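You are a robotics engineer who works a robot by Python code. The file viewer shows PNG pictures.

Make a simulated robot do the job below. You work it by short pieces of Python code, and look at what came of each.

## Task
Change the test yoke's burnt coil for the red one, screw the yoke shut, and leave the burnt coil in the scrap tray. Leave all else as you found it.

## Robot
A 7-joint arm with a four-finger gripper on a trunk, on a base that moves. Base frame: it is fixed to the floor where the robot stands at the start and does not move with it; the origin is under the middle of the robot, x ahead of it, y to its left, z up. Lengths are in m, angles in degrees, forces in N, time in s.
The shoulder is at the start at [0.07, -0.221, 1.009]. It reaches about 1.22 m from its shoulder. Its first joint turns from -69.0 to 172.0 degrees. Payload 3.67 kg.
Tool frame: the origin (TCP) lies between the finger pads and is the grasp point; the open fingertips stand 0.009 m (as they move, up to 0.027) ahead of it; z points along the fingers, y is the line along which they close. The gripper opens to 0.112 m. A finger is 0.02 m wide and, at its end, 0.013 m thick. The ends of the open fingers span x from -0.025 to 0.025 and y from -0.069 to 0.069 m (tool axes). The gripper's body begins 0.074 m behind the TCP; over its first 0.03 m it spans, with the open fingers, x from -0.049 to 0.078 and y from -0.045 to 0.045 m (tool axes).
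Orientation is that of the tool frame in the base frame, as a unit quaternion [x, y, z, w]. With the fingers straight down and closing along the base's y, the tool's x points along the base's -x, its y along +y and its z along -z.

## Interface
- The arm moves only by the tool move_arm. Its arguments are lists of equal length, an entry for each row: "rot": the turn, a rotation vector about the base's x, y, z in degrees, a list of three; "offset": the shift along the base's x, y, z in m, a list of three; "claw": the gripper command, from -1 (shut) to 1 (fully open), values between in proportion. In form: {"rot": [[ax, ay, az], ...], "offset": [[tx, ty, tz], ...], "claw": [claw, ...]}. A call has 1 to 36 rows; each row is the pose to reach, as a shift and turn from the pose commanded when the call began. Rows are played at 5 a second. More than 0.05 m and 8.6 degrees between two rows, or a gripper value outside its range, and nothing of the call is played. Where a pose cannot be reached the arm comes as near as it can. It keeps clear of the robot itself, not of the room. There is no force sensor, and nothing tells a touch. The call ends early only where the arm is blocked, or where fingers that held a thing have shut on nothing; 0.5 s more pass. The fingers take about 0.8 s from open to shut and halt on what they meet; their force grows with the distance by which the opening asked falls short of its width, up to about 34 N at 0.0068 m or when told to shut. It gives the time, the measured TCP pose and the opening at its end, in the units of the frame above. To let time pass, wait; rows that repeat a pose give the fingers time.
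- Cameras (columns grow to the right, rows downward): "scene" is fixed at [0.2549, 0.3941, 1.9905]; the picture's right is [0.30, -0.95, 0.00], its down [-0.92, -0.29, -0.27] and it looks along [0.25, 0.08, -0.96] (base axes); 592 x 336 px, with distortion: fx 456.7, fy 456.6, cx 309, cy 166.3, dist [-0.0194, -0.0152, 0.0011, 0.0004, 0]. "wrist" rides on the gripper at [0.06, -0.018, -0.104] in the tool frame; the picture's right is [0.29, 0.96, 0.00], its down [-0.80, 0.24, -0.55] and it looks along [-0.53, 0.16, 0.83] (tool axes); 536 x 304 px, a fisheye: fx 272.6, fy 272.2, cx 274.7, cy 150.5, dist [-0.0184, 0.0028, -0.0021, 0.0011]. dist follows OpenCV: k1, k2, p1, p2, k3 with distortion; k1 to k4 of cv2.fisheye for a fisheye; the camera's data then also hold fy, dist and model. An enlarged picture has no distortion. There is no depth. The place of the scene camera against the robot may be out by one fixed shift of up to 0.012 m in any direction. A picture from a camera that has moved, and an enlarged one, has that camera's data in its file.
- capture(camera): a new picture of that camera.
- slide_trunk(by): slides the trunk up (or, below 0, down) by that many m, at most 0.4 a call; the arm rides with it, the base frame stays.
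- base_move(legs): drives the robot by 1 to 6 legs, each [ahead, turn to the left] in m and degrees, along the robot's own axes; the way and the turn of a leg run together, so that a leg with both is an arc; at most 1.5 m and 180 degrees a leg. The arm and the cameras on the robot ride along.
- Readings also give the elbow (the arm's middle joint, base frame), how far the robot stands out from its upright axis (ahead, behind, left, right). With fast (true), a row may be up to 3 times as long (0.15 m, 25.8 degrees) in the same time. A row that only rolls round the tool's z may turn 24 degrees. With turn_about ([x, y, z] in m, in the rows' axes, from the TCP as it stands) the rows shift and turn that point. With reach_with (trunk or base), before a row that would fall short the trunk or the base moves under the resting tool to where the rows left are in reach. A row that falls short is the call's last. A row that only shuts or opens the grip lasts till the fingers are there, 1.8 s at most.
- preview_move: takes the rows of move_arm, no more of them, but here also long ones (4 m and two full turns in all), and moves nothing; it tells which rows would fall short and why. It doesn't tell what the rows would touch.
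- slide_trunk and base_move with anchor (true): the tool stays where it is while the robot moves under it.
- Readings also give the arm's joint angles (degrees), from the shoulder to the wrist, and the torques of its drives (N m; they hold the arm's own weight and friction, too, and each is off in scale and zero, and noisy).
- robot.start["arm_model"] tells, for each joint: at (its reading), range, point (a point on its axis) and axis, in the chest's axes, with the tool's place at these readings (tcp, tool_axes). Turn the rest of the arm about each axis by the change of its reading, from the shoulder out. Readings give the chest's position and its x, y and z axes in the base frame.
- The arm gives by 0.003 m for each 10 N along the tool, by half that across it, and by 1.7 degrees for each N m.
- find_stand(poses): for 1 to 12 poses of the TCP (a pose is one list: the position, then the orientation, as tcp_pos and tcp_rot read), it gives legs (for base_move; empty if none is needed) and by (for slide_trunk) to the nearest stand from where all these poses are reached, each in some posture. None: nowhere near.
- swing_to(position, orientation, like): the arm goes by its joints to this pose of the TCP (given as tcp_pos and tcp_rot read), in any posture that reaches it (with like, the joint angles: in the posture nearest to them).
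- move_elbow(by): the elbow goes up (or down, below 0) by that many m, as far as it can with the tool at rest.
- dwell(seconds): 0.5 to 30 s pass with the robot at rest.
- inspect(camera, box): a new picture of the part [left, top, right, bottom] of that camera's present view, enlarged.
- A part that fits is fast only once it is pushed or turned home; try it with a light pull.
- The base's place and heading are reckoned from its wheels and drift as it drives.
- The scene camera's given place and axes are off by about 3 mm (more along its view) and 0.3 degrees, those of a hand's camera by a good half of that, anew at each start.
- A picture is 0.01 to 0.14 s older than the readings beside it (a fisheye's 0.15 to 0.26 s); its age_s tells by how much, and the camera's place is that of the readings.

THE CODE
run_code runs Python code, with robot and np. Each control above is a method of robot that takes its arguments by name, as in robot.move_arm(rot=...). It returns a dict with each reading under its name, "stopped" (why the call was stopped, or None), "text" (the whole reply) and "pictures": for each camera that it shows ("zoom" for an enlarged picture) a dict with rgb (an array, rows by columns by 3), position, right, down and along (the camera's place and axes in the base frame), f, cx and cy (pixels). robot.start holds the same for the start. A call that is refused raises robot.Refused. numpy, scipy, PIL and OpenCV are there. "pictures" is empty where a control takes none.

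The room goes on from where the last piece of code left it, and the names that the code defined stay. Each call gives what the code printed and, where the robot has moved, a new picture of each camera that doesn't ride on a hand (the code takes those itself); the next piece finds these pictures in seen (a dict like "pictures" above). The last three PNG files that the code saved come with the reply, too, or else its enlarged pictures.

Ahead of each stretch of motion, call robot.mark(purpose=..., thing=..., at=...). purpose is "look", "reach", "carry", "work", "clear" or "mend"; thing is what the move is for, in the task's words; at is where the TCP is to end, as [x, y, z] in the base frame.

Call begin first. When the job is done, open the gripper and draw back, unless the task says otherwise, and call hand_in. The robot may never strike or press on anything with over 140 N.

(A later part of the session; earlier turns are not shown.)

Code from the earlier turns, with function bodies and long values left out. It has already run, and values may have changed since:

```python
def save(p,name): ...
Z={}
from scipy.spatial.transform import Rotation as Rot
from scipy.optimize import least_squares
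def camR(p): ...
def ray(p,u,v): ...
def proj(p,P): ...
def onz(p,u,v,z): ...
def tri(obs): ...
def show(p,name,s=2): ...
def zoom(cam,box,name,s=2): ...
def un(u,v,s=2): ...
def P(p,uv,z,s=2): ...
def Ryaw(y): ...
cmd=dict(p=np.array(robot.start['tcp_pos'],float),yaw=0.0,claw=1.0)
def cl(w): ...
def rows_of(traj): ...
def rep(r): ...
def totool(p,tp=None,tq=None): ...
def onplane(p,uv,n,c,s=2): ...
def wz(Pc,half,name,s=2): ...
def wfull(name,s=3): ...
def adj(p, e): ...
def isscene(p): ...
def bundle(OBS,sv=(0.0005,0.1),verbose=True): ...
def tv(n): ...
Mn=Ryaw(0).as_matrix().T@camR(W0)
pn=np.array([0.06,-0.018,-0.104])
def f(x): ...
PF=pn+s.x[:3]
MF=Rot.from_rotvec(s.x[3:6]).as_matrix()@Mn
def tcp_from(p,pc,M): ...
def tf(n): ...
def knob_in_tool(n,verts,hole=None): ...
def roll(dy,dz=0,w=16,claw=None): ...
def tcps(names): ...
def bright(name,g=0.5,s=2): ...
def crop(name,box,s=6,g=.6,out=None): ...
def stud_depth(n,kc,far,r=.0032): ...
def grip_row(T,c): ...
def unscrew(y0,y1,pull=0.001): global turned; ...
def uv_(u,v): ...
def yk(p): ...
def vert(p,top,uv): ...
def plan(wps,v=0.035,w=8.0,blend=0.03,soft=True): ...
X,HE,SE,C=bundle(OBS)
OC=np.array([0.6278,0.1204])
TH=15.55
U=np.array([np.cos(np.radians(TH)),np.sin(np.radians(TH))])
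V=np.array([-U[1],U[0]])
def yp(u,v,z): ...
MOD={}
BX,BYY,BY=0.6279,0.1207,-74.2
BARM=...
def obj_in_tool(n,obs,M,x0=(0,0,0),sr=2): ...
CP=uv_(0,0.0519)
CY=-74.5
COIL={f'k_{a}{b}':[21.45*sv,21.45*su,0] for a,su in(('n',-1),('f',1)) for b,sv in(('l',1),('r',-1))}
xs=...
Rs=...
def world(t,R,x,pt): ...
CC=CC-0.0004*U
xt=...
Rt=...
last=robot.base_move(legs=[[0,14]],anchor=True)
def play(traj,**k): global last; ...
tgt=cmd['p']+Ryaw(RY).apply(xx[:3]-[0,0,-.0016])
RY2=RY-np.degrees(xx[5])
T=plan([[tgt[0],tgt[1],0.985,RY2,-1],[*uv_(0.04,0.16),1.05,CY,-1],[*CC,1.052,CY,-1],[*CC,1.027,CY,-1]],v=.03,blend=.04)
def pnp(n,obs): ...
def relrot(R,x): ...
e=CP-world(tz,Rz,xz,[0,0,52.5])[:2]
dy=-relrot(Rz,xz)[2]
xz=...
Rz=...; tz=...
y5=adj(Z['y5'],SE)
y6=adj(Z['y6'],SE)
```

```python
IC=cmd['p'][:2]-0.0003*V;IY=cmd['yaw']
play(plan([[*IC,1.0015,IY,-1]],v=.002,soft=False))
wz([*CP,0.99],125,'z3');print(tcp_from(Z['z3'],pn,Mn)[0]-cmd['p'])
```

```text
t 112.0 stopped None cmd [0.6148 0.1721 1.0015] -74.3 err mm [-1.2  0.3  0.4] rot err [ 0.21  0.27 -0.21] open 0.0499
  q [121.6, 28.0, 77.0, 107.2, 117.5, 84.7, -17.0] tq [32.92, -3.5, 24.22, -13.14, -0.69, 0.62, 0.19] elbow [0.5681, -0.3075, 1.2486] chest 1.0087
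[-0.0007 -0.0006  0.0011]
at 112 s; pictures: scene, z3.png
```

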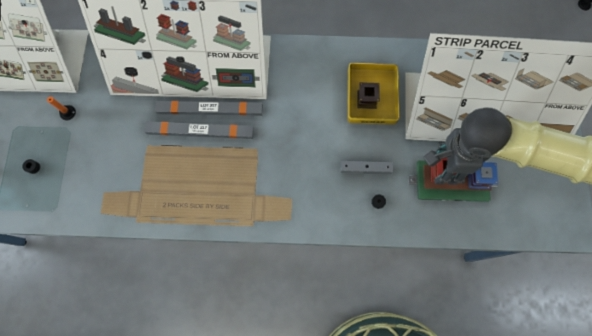

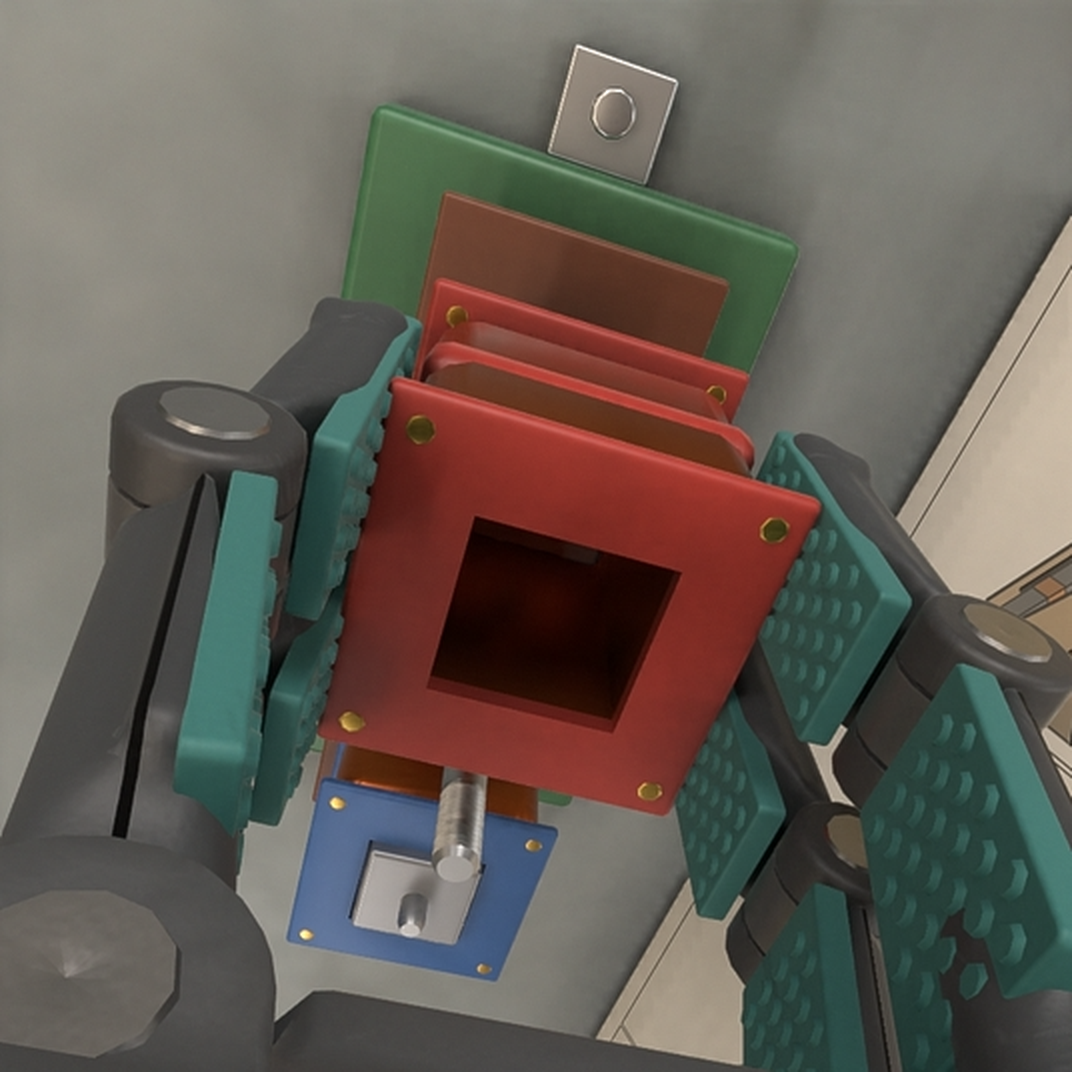

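```python
play(plan([[*IC,0.951,IY,-1]],v=.005))
wz([*CP,0.95],125,'z4');print(tcp_from(Z['z4'],pn,Mn)[0])
```

```text
t 114.7 stopped None cmd [0.6148 0.1721 0.951 ] -74.3 err mm [-0.4  1.8  5.3] rot err [-0.11  0.23 -0.21] open 0.0499
  q [118.7, 28.0, 75.5, 109.1, 114.1, 82.1, -15.6] tq [29.75, -4.0, 19.99, -9.16, -0.61, 0.44, 0.18] elbow [0.5842, -0.3032, 1.2303] chest 1.0091
[0.6123 0.1727 0.9565]
at 115 s; pictures: scene, z4.png
```

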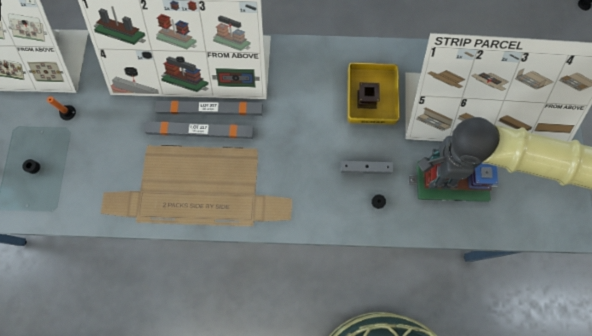

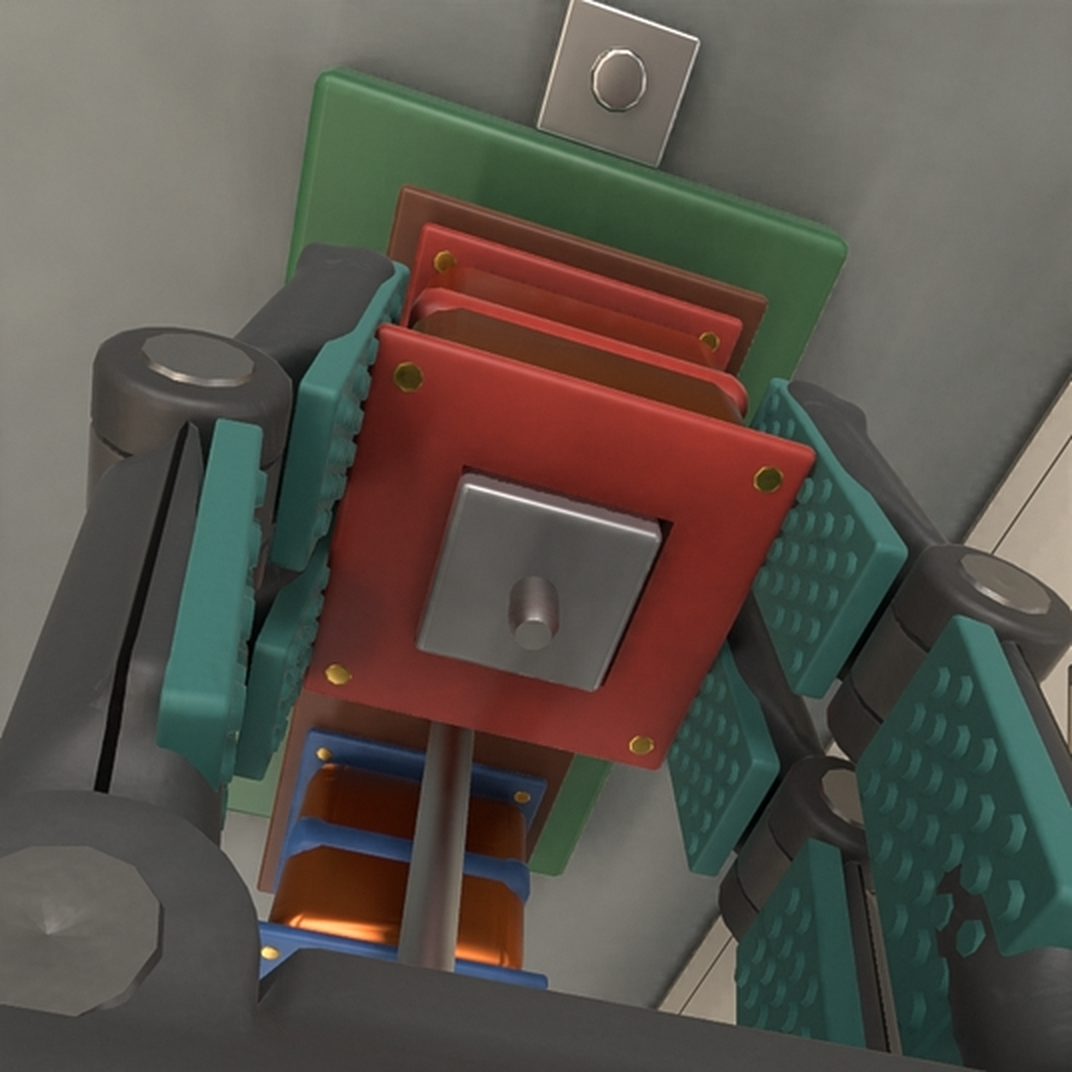

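```python
xz=obj_in_tool('z4',dict(k_nl=(408,376),k_fl=(767,479),k_nr=(338,674),k_fr=(641,745),kl_nl=(444,261),kl_fl=(709,341)),COIL)
qz,tz,Rz=pnp('z4',dict(tab_fl=(700,39),br_nl2=(403,184),br_fl2=(768,298),bl_nl=(324,754),bl_fl=(522,797),b_nl=(270,953),pinL=(533,631)))
top=world(tz,Rz,xz,[0,0,0]);print([np.round(yk(world(tz,Rz,xz,[0,0,z]))*1e3,2) for z in (0,52.5)],relrot(Rz,xz))
assert abs(top[2]-.9573)<.001
robot.mark(purpose='clear',thing="red coil",at=[*IC,1.02])
play([[*IC,0.954,IY,-1],[*IC,0.954,IY,cl(.072)]])
BG=np.array([0.5925,0.3394])-0.00035*V+np.array([.0003,.001])
robot.mark(purpose='reach',thing="test yoke's bar",at=[*BG,0.89])
play(plan([[*IC,1.025,IY,cl(.072)],[*uv_(0.02,0.19),1.02,BY,cl(.055)],[*BG,0.96,BY,cl(.046)],[*BG,0.922,BY,cl(.046)]],blend=0.028))
wz([*BG,0.888],115,'aa');zoom('scene',[405,147,505,203],'y7');
```

```text
z4 in tool mm [-1.15 -0.27 -1.77] rot [-0.34  0.29 -0.11] cost 3.8
z4 cost 10.5 tcp [0.6144 0.1718 0.956 ] yoke frame [  0.86  53.14 955.98] minus cmd [-0.38 -0.23  4.98] cam minus cmd [-2.5   0.63  5.48] rot [ 0.14  0.38 -0.39]
[array([  0.6 ,  51.99, 957.75]), array([  0.6 ,  52.47, 905.25])] [ 0.51  0.13 -0.09]
t 116.6 stopped None cmd [0.6148 0.1721 0.954 ] -74.3 err mm [-0.2  2.3  1.9] rot err [-0.11  0.23 -0.21] open 0.0716
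  q [118.7, 27.9, 75.5, 109.0, 114.1, 82.0, -15.5] tq [31.73, -3.1, 22.66, -10.3, -0.42, 0.49, 0.15] elbow [0.5842, -0.3032, 1.2303] chest 1.009
t 119.4 stopped None cmd [0.5929 0.3401 0.922 ] -74.2 err mm [-0.6  1.   0.2] rot err [-0.02  0.16  0.14] open 0.0466
  q [115.3, 9.5, 75.6, 95.2, 114.6, 78.8, -12.0] tq [34.4, 4.95, 23.44, -10.52, -0.35, 0.48, 0.17] elbow [0.5963, -0.1373, 1.2238] chest 1.0088
at 119 s; pictures: scene, aa.png, y7.png
```

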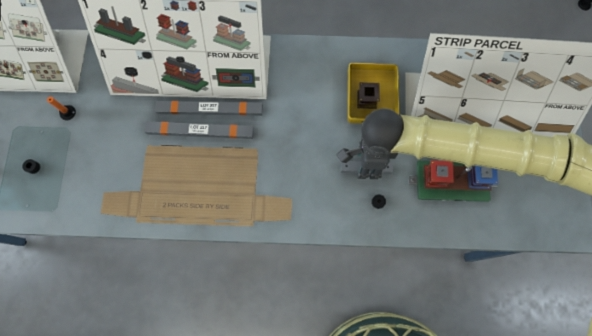

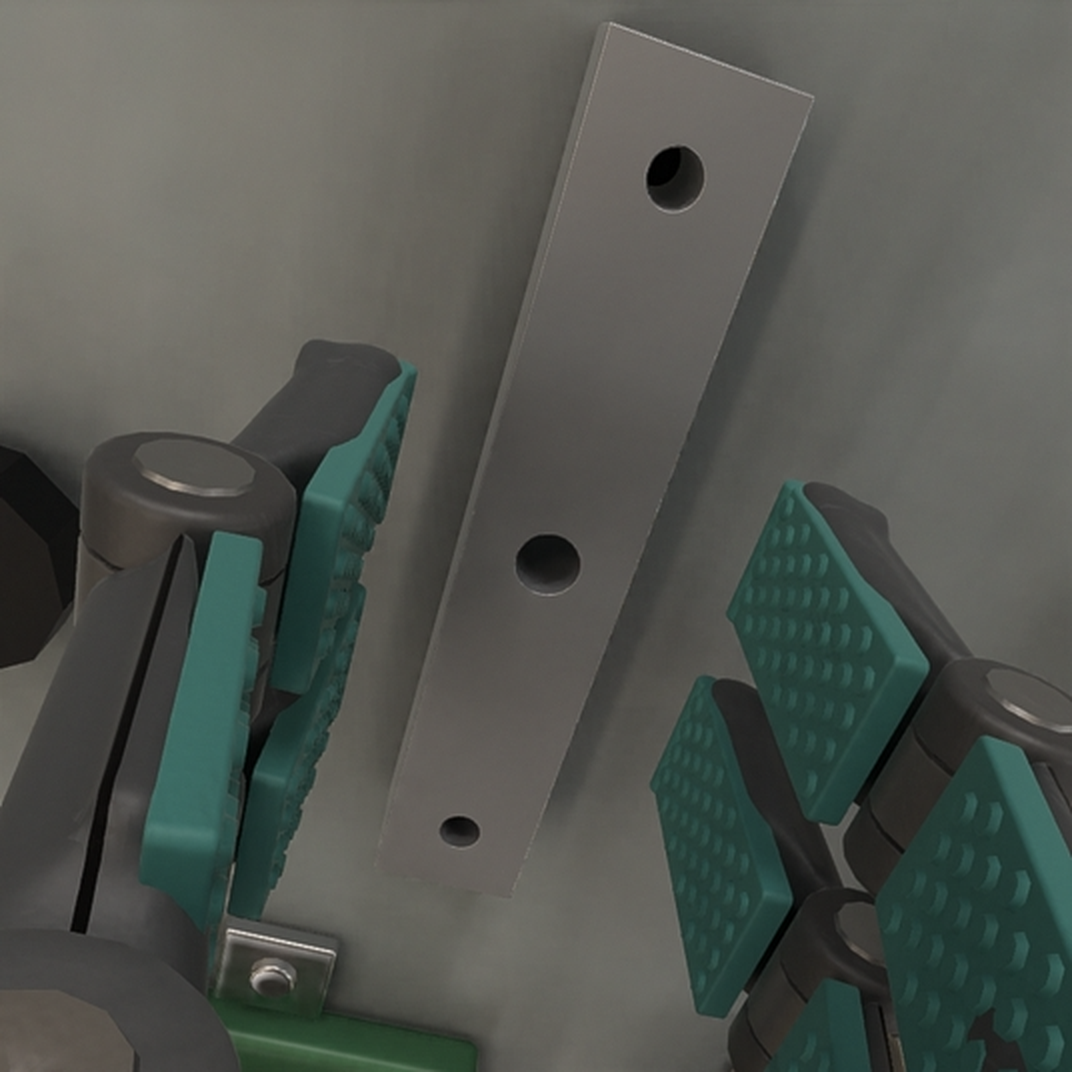

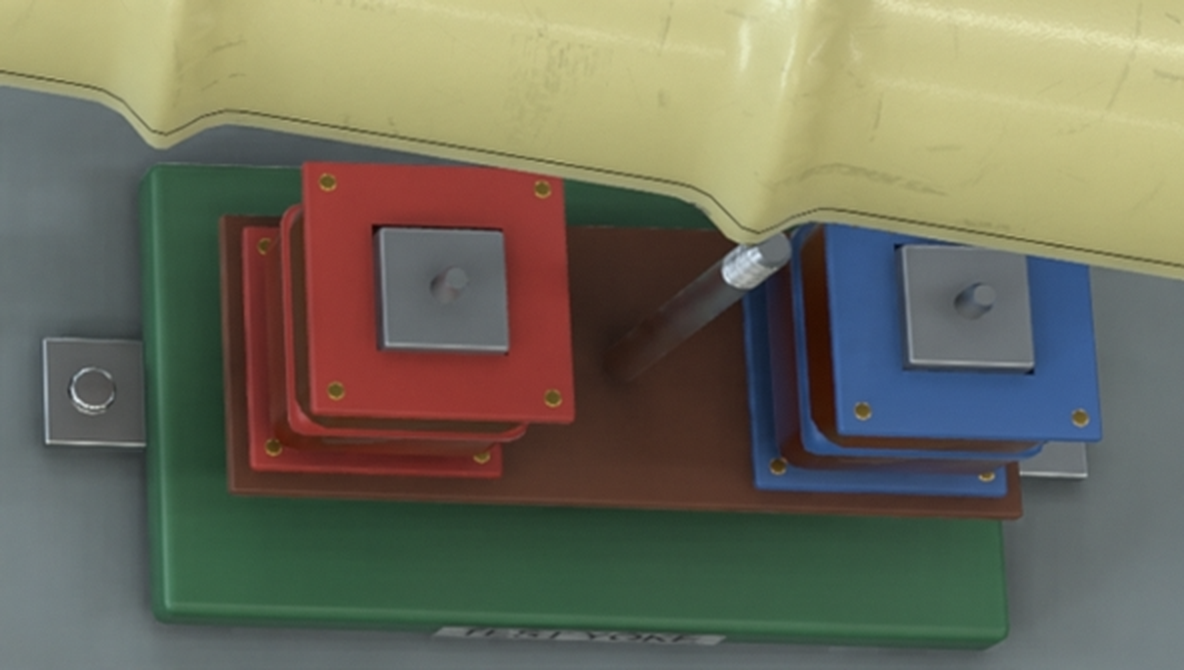

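```python
for k_ in list(MOD):
    if k_.startswith(('k_','kl_')):MOD[k_]=MOD[k_]+np.r_[.0006*U+.0002*V,0]
xa=obj_in_tool('aa',dict(hL=(675,178),hR=(460,831),hC=(548,565),bar_fl=(814,97),bar_nl=(610,22),bar_fr=(511,897)),BARM,x0=(0,0,.03),sr=.3)
tgt=cmd['p']+Ryaw(cmd['yaw']).apply(xa[:3]-[0,0,.0033]);y2=cmd['yaw']-np.degrees(xa[5]);print(tgt,y2,tcp_from(Z['aa'],pn,Mn)[0])
assert np.linalg.norm(tgt[:2]-BG)<.005 and abs(tgt[2]-.890)<.003
T=plan([[*tgt,y2,cl(.042)]],v=.015,soft=False)
play(np.vstack([T,grip_row(T,-1)]))
wz([*BG,0.888],125,'ab');print(tcp_from(Z['ab'],pn,Mn)[0])
```

```text
aa in tool mm [-0.53  0.29 35.91] rot [ 0.04  0.18 -0.13] cost 2.7
[0.5933 0.3396 0.8894] -74.06548496873928 [0.5927 0.3415 0.9217]
t 121.1 stopped None cmd [0.5933 0.3396 0.8894] -74.1 err mm [-0.7  1.3  0.1] rot err [-0.02  0.16  0.07] open 0.0252
  q [113.7, 9.3, 74.1, 96.2, 112.8, 76.7, -11.2] tq [34.76, 5.04, 23.25, -9.39, -0.21, 0.37, 0.21] elbow [0.598, -0.1327, 1.211] chest 1.0088
[0.5913 0.3402 0.8895]
at 121 s; pictures: scene, ab.png
```

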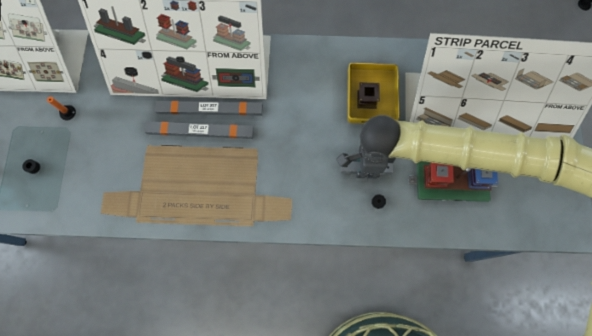

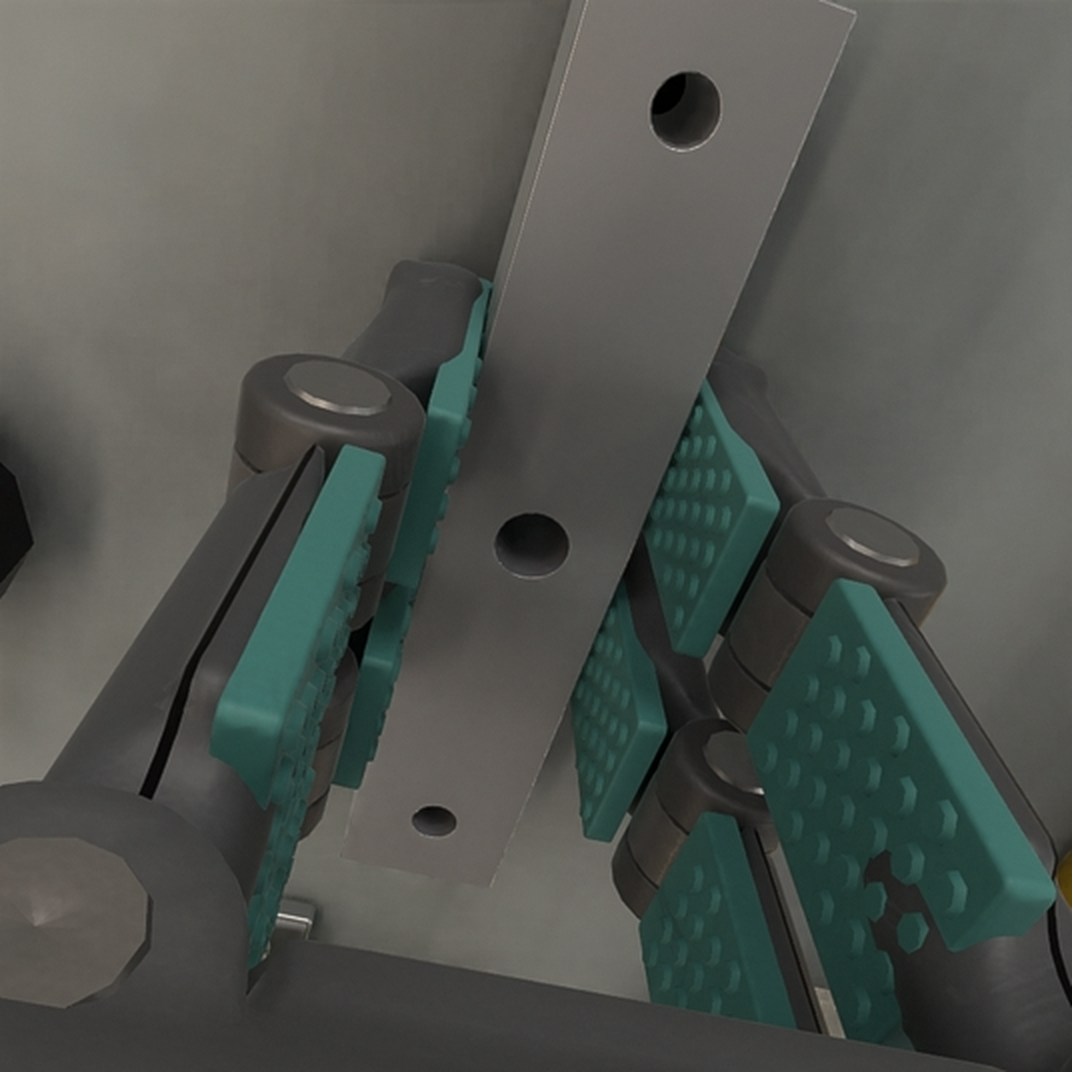

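```python
xa=obj_in_tool('ab',dict(hL=(685,111),hR=(434,821),hC=(532,546),bar_fl=(856,13),bar_nr=(343,857),bar_fr=(491,886)),BARM)
S=OC+np.array([.0008,.0008])
robot.mark(purpose='carry',thing="test yoke's bar",at=[*S,0.987])
p0=cmd['p'].copy();y0=cmd['yaw']
head=[[p0[0],p0[1],p0[2]+d,y0,-1] for d in (.002,.006)]
cmd['p']=p0+[0,0,.006]
T=plan([[p0[0],p0[1],1.053,y0,-1],[*S,1.056,-74.1,-1],[*S,1.033,-74.1,-1]],v=.024,blend=.04)
cmd['p']=p0
play(np.vstack([head,T]))
wz([*OC,1.02],125,'ac');zoom('scene',[405,147,505,203],'y8');zoom('wrist',[236,0,386,110],'ac2')
```

```text
ab in tool mm [ 0.44 -0.22  2.38] rot [ 0.13  0.29 -0.13] cost 2.5
t 125.6 stopped None cmd [0.6286 0.1212 1.033 ] -74.1 err mm [ 0.2  1.1 -0.2] rot err [-0.04  0.32  0.04] open 0.0252
  q [122.9, 33.2, 78.2, 107.9, 118.2, 88.7, -20.6] tq [32.9, -6.08, 25.71, -12.37, -0.36, 0.48, 0.21] elbow [0.5552, -0.3521, 1.2516] chest 1.0089
at 126 s; pictures: scene, ac.png, y8.png, ac2.png
```

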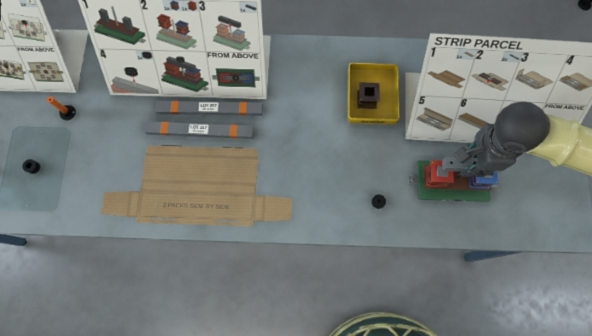

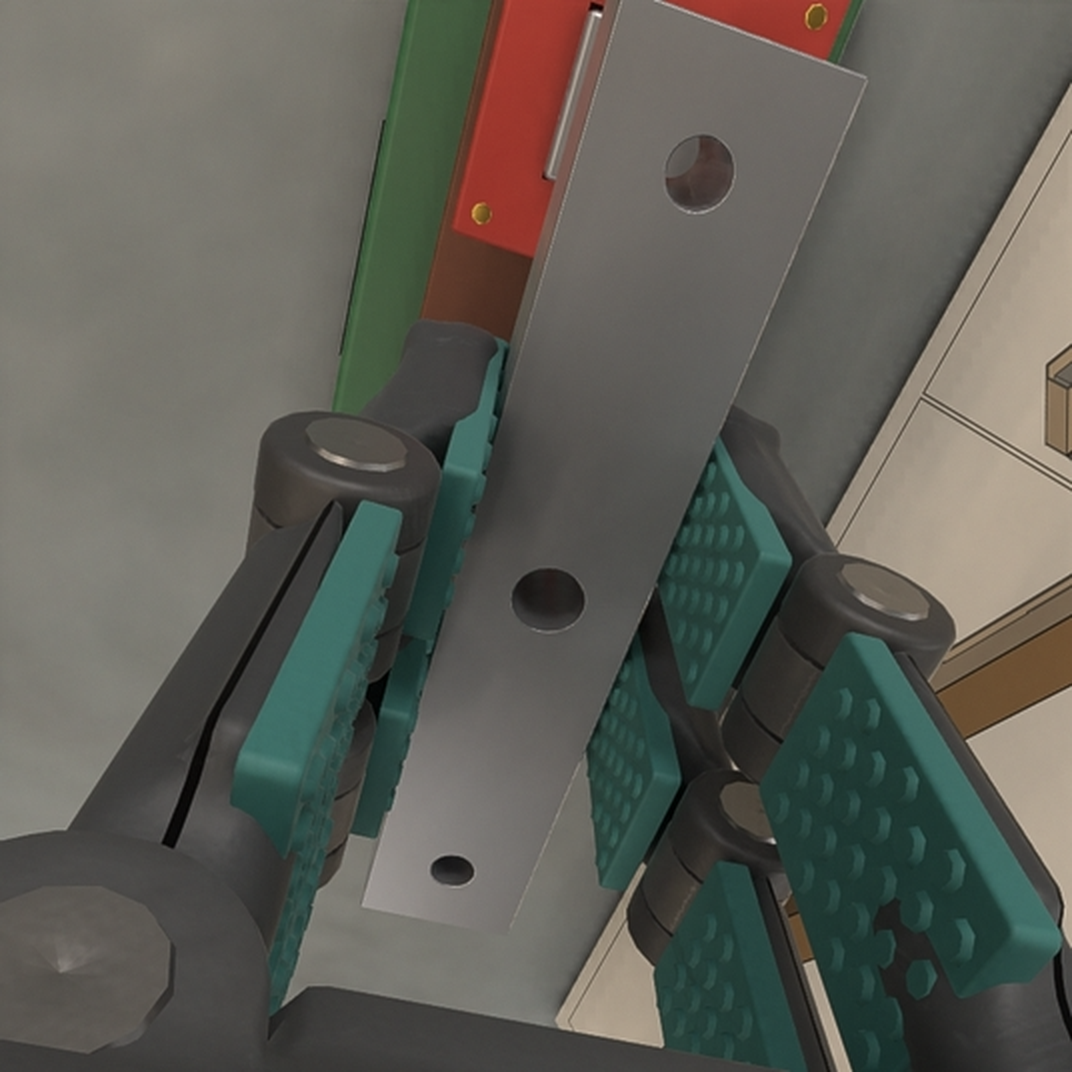

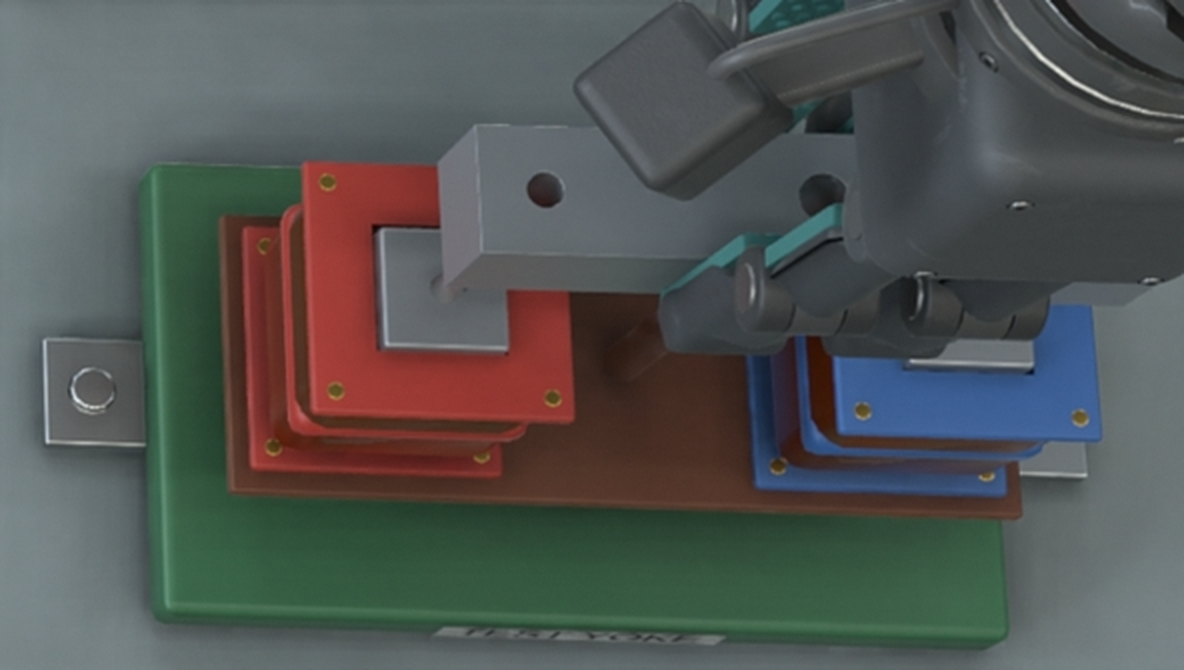

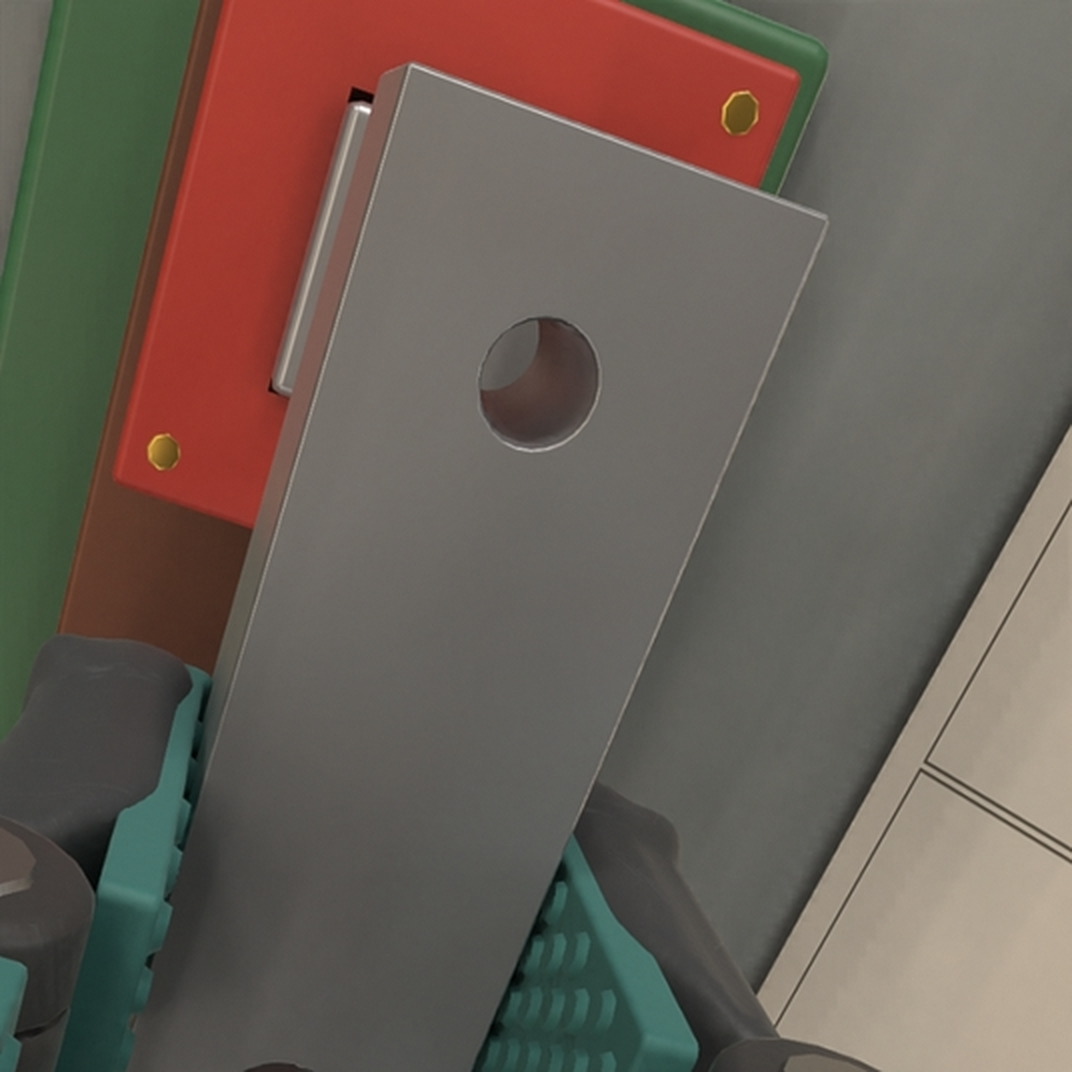

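```python
BARM.update(bot_nl=[64.2,-12.3,25.0],bot_nr=[-64.2,-12.3,25.0],bot_fl=[64.2,12.3,25.0])
def joint(wviews,sview,sobs,M):
    # wviews: {name:(landmark obs, object obs)}
    n0=list(wviews)[0];t0,R0_=tcp_from(Z[n0],pn,Mn);sc=adj(Z[sview],SE)
    def f(x):
        Rt=Rot.from_rotvec(x[3:6]).as_matrix()@R0_;t=t0+x[:3];r=[]
        for n,(lo,oo) in wviews.items():
            q=dict(Z[n]);q['position']=t+Rt@PF;q['right'],q['down'],q['along']=(Rt@MF).T
            for k,v in lo.items():r+=list((proj(q,MOD[k])[0]-un(*v))/.5)
            for k,v in oo.items():r+=list((proj(q,world(t,Rt,x[6:],M[k]))[0]-un(*v))/.5)
        for k,v in sobs.items():r+=list((proj(sc,world(t,Rt,x[6:],M[k]))[0]-un(*v))/.6)
        return np.r_[r,x[:3]/[.004,.004,.001],x[3:6]/np.radians([.15,.15,.4]),x[9:]/np.radians(1)]
    s=least_squares(f,np.zeros(12),x_scale=1e-3);x=s.x
    Rt=Rot.from_rotvec(x[3:6]).as_matrix()@R0_;t=t0+x[:3]
    print('cost',round(2*s.cost,1),'tcp-cmd',np.round((t-Z[n0]['cmd']['p'])*1e3,2),'cam-cmd',np.round((t0-Z[n0]['cmd']['p'])*1e3,2),'in tool',np.round(x[6:9]*1e3,2),'rot',relrot(Rt,x[6:]))
    return t,Rt,x[6:]
t_,R_,x_=joint({'o':(dict(),dict(hL=(682,206),hR=(435,894),hC=(531,627),bar_fl=(848,112),bar_nr=(346,929),bar_nl=(609,22)))},'y5',dict(hL=(563,188),bar_fl=(492,123),bar_nl=(499,251),bot_nl=(462,288),bot_nr=(1148,303)),BARM)
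print([np.round(yk(world(t_,R_,x_,p))*1e3,2) for p in ([0,0,25],[51.9,0,25],[-51.9,0,25])])
t_,R_,x_=joint({'ac':(dict(k_nr=(481,213),k_fl=(816,16)),dict(hL=(699,174),hR=(452,871),hC=(548,600),bar_fl=(868,78),bar_nr=(361,906),bar_fr=(508,934))),'ac2':(dict(k_nr=(163,452),k_fl=(740,112)),dict(hL=(540,384),bar_nl=(411,64),bar_fl=(829,216)))},'y8',dict(hL=(545,189),bar_fl=(474,124),bar_nl=(481,251),bot_nl=(444,289),bot_nr=(1127,305)),BARM)
print([np.round(yk(world(t_,R_,x_,p))*1e3,2) for p in ([0,0,25],[51.9,0,25],[-51.9,0,25])])
```

```text
cost 9.4 tcp-cmd [-0.16 -0.74  0.69] cam-cmd [-1.07 -1.21 -0.1 ] in tool [-0.35 -0.02  2.51] rot [-0.51  0.51  0.27]
[array([  -0.48,   -0.92, 1010.18]), array([  -0.73,   50.98, 1009.86]), array([  -0.23,  -52.82, 1010.5 ])]
cost 21.3 tcp-cmd [-0.44  0.21  0.53] cam-cmd [-1.43  0.38 -0.23] in tool [ 0.51 -0.05  2.31] rot [-0.43  0.82  0.21]
[array([   0.15,    1.29, 1006.22]), array([  -0.04,   53.19, 1006.05]), array([   0.35,  -50.61, 1006.39])]
at 126 s; pictures: none, as the robot has not moved
```

```python
S=cmd['p'][:2]-.0003*U-.00125*V;SY=cmd['yaw']-.2
play([[*(S*.5+cmd['p'][:2]*.5),1.032,SY,-1]]+[[*S,z,SY,-1] for z in (1.030,1.028,1.0265,1.025,1.0235,1.022,1.0205,1.020)])
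wz([*OC,1.01],125,'ad');zoom('scene',[405,147,505,203],'y9');print(tcp_from(Z['ad'],pn,Mn)[0]-cmd['p'])
```

```text
t 127.9 stopped None cmd [0.6286 0.1199 1.02  ] -74.3 err mm [ 0.4  1.2 -0.1] rot err [-0.04  0.32  0.31] open 0.0252
  q [122.3, 33.4, 77.7, 108.5, 117.5, 87.8, -20.4] tq [33.19, -5.01, 25.26, -13.0, -0.51, 0.58, 0.16] elbow [0.5598, -0.3527, 1.2459] chest 1.0089
[-0.0001  0.0013  0.0006]
at 128 s; pictures: scene, ad.png, y9.png
```

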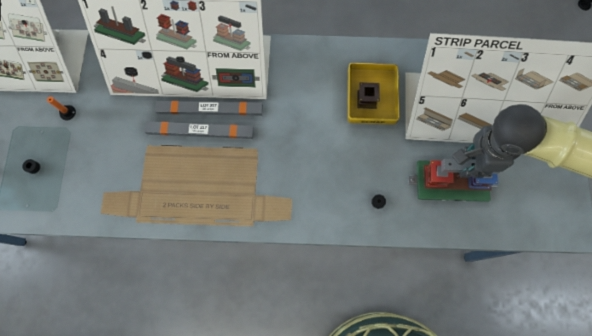

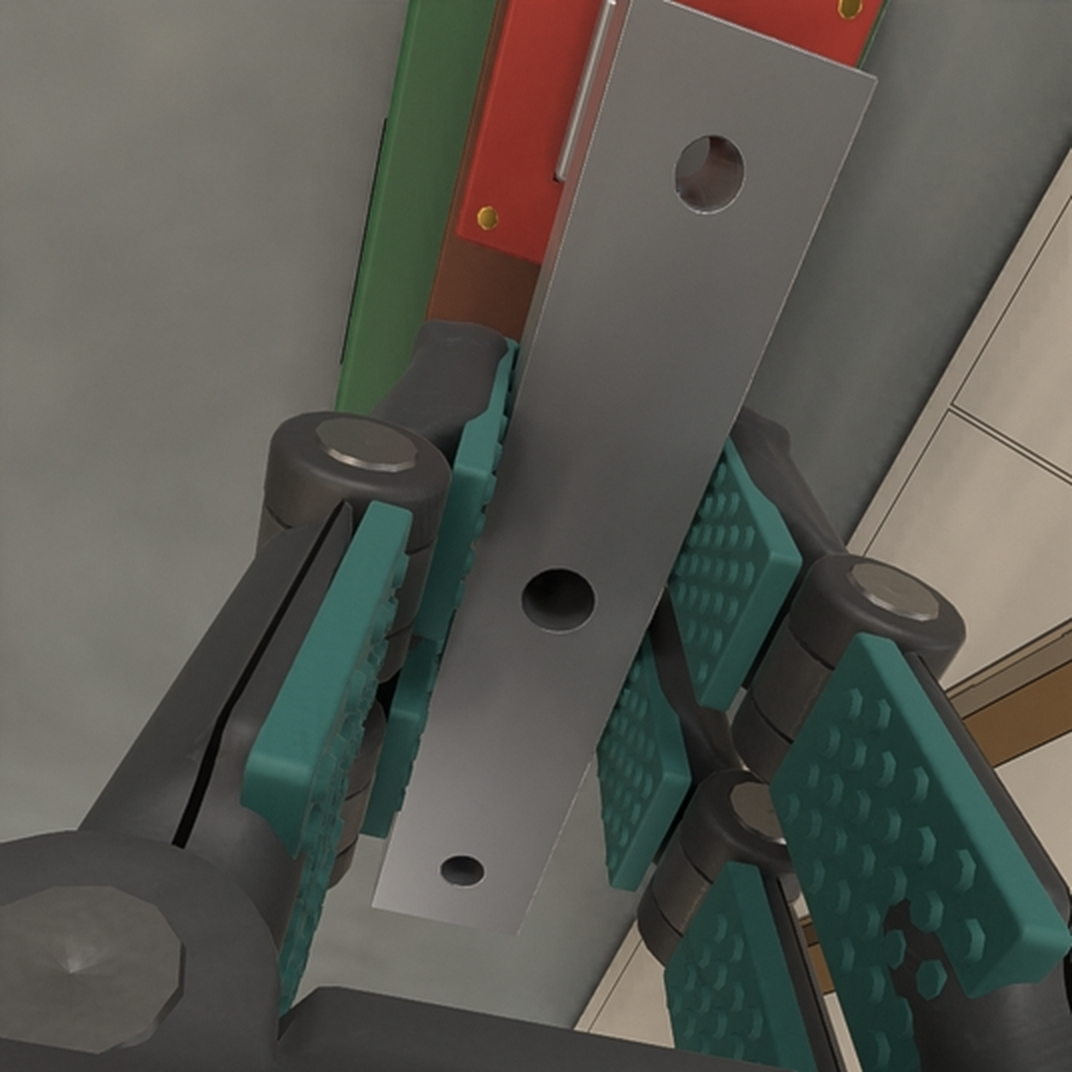

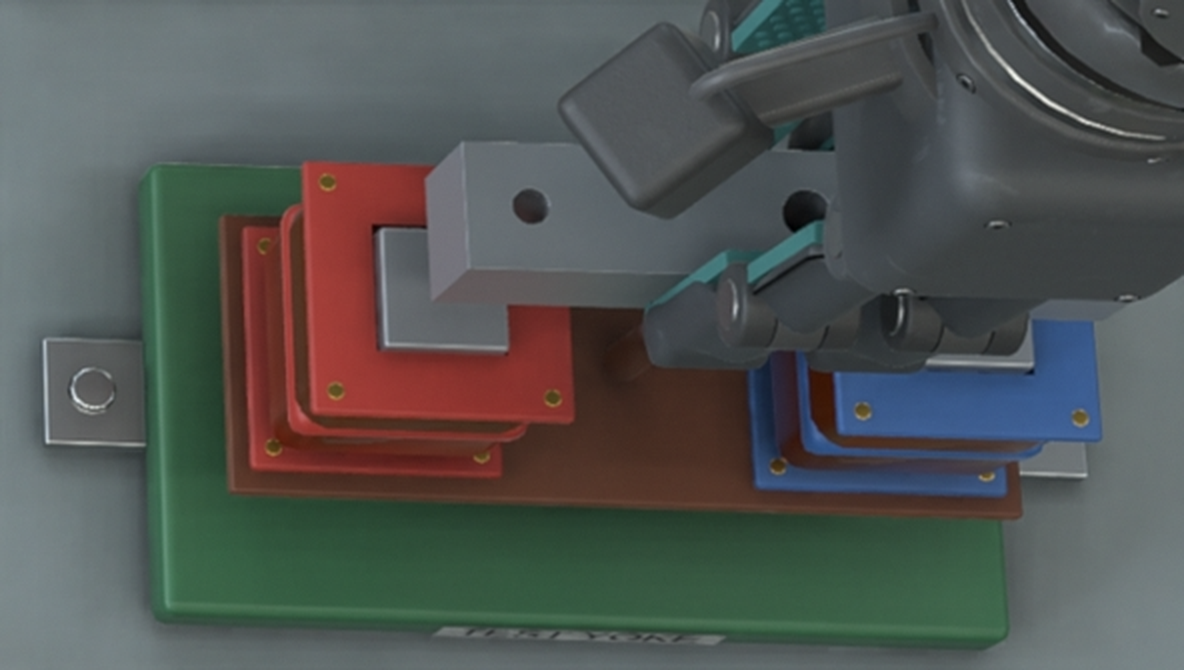

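```python
t_,R_,x_=joint({'ad':(dict(k_nr=(487,217)),dict(hL=(709,174),hR=(462,871),hC=(558,600),bar_fl=(878,78),bar_nr=(371,906),bar_fr=(518,934)))},'y9',dict(hL=(531,206),bar_fl=(461,142),bar_nl=(468,268),bot_nl=(432,301),bot_nr=(1110,320)),BARM)
print([np.round(yk(world(t_,R_,x_,p))*1e3,2) for p in ([0,0,25],[51.9,0,25],[-51.9,0,25])])
e=OC-world(t_,R_,x_,[0,0,12])[:2];S=S+np.clip(e,-.0005,.0005);SY=SY-np.clip(relrot(R_,x_)[2],-.4,.4)
play(plan([[*S,0.991,SY,-1]],v=.0035,soft=False))
if last['tcp_pos'][2]-0.991<.0028: play([[*S,z,SY,-1] for z in (.989,.987,.9855)])
wz([*OC,0.985],125,'ae');zoom('scene',[405,152,505,208],'y10');print(tcp_from(Z['ae'],pn,Mn)[0])
```

```text
cost 24.2 tcp-cmd [0.08 0.35 1.67] cam-cmd [-0.13  1.33  0.62] in tool [ 0.51 -0.05  2.65] rot [-0.63  0.2   0.07]
[array([  0.63,  -0.13, 994.02]), array([  0.57,  51.77, 993.52]), array([  0.69, -52.03, 994.52])]
t 130.2 stopped None cmd [0.6281 0.1197 0.991 ] -74.4 err mm [0.7 0.5 1. ] rot err [0.23 0.11 0.22] open 0.0252
  q [121.0, 33.8, 76.4, 110.3, 115.4, 85.5, -19.4] tq [32.74, -5.15, 25.08, -12.38, -0.52, 0.76, 0.17] elbow [0.5598, -0.3559, 1.2353] chest 1.0088
t 131.1 stopped None cmd [0.6281 0.1197 0.9855] -74.4 err mm [-0.9  1.9  1. ] rot err [ 0.09 -0.07  0.22] open 0.0252
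  q [120.9, 33.8, 76.2, 110.7, 115.0, 85.1, -19.2] tq [31.53, -5.86, 24.37, -10.42, 0.13, 0.54, 0.08] elbow [0.566, -0.3572, 1.2353] chest 1.009
[0.6271 0.1209 0.9863]
at 131 s; pictures: scene, ae.png, y10.png
```

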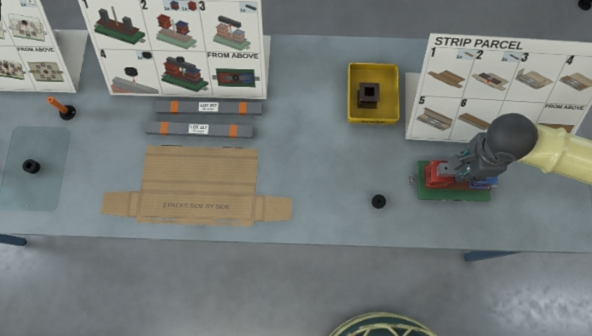

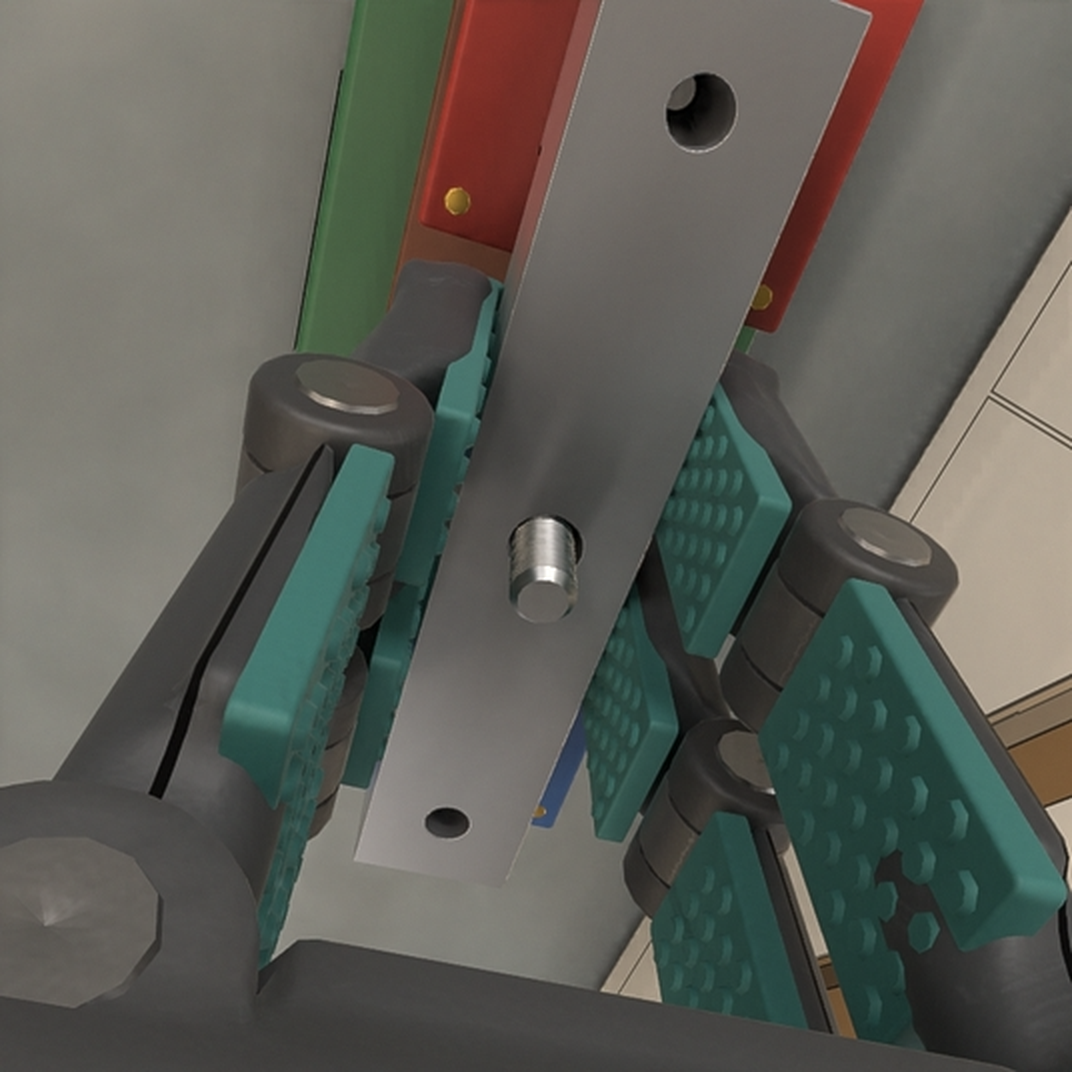

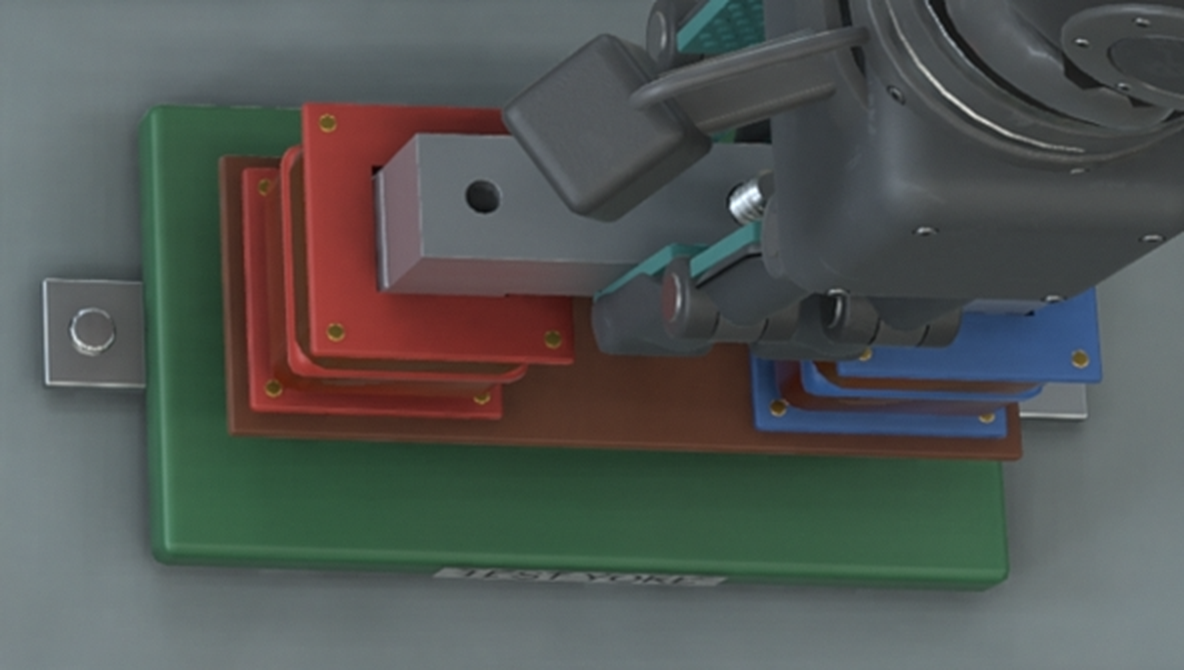

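```python
qe,te,Re=pnp('ae',dict(k_nr=(457,200),k_fr=(760,297),stud=(543,600),b_fr=(538,811)))
print([np.round(yk(P(qe,q,.9852))*1e3,2) for q in [(701,112),(447,823),(545,547)]])
robot.mark(purpose='work',thing="test yoke's bar",at=[*S,0.986])
play([[*S,z,SY,-1] for z in (.9835,.982)]);zoom('scene',[405,152,505,208],'y10')
robot.mark(purpose='clear',thing="test yoke's bar",at=[*S,1.05])
play([[*S,.986,SY,-1],[*S,.986,SY,cl(.05)]])
KG=np.array([0.5186,0.2871])+[.0005,0];KYW=-6
robot.mark(purpose='reach',thing="test yoke's knob",at=[*KG,0.893])
play(plan([[*S,1.055,SY,cl(.05)],[*uv_(-0.05,0.165),1.05,-30,cl(.055)],[*KG,0.96,KYW-2,cl(.055)],[*KG,0.922,KYW,cl(.055)]],blend=0.025))
wz([*KG,0.88],70,'af');bright('af',.6)
```

```text
ae cost 11.3 tcp [0.6283 0.1196 0.9877] yoke frame [  0.27  -0.92 987.73] minus cmd [ 0.16 -0.15  2.23] cam minus cmd [-1.05  1.18  0.79] rot [ 0.19  0.01 -0.04]
[array([  0.59,  51.46, 985.2 ]), array([  0.48, -52.53, 985.2 ]), array([  0.46,  -0.65, 985.2 ])]
t 131.7 stopped None cmd [0.6281 0.1197 0.982 ] -74.4 err mm [-0.9  1.8  4.4] rot err [ 0.14 -0.39  0.22] open 0.0252
  q [120.9, 33.8, 76.2, 110.8, 114.8, 85.0, -19.1] tq [28.97, -8.63, 19.94, -7.82, 0.33, 0.98, 0.14] elbow [0.5634, -0.3578, 1.2319] chest 1.0091
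t 132.4 stopped None cmd [0.6281 0.1197 0.986 ] -74.4 err mm [-0.5 -1.1  1.9] rot err [0.07 0.09 0.15] open 0.05
  q [120.8, 33.9, 76.2, 110.7, 115.2, 85.2, -19.2] tq [30.75, -8.23, 22.87, -10.84, -0.22, 0.58, 0.17] elbow [0.5641, -0.3593, 1.2334] chest 1.0089
t 135.5 stopped None cmd [0.5191 0.2871 0.922 ] -6.0 err mm [0.  2.5 0.3] rot err [-0.22  0.13  0.04] open 0.0528
  q [110.0, 15.2, 84.8, 108.5, 108.7, 84.4, -68.7] tq [33.04, 1.57, 24.1, -8.19, -0.36, 0.51, 0.22] elbow [0.6115, -0.1818, 1.1784] chest 1.0087
at 136 s; pictures: scene, y10.png, af.png
```

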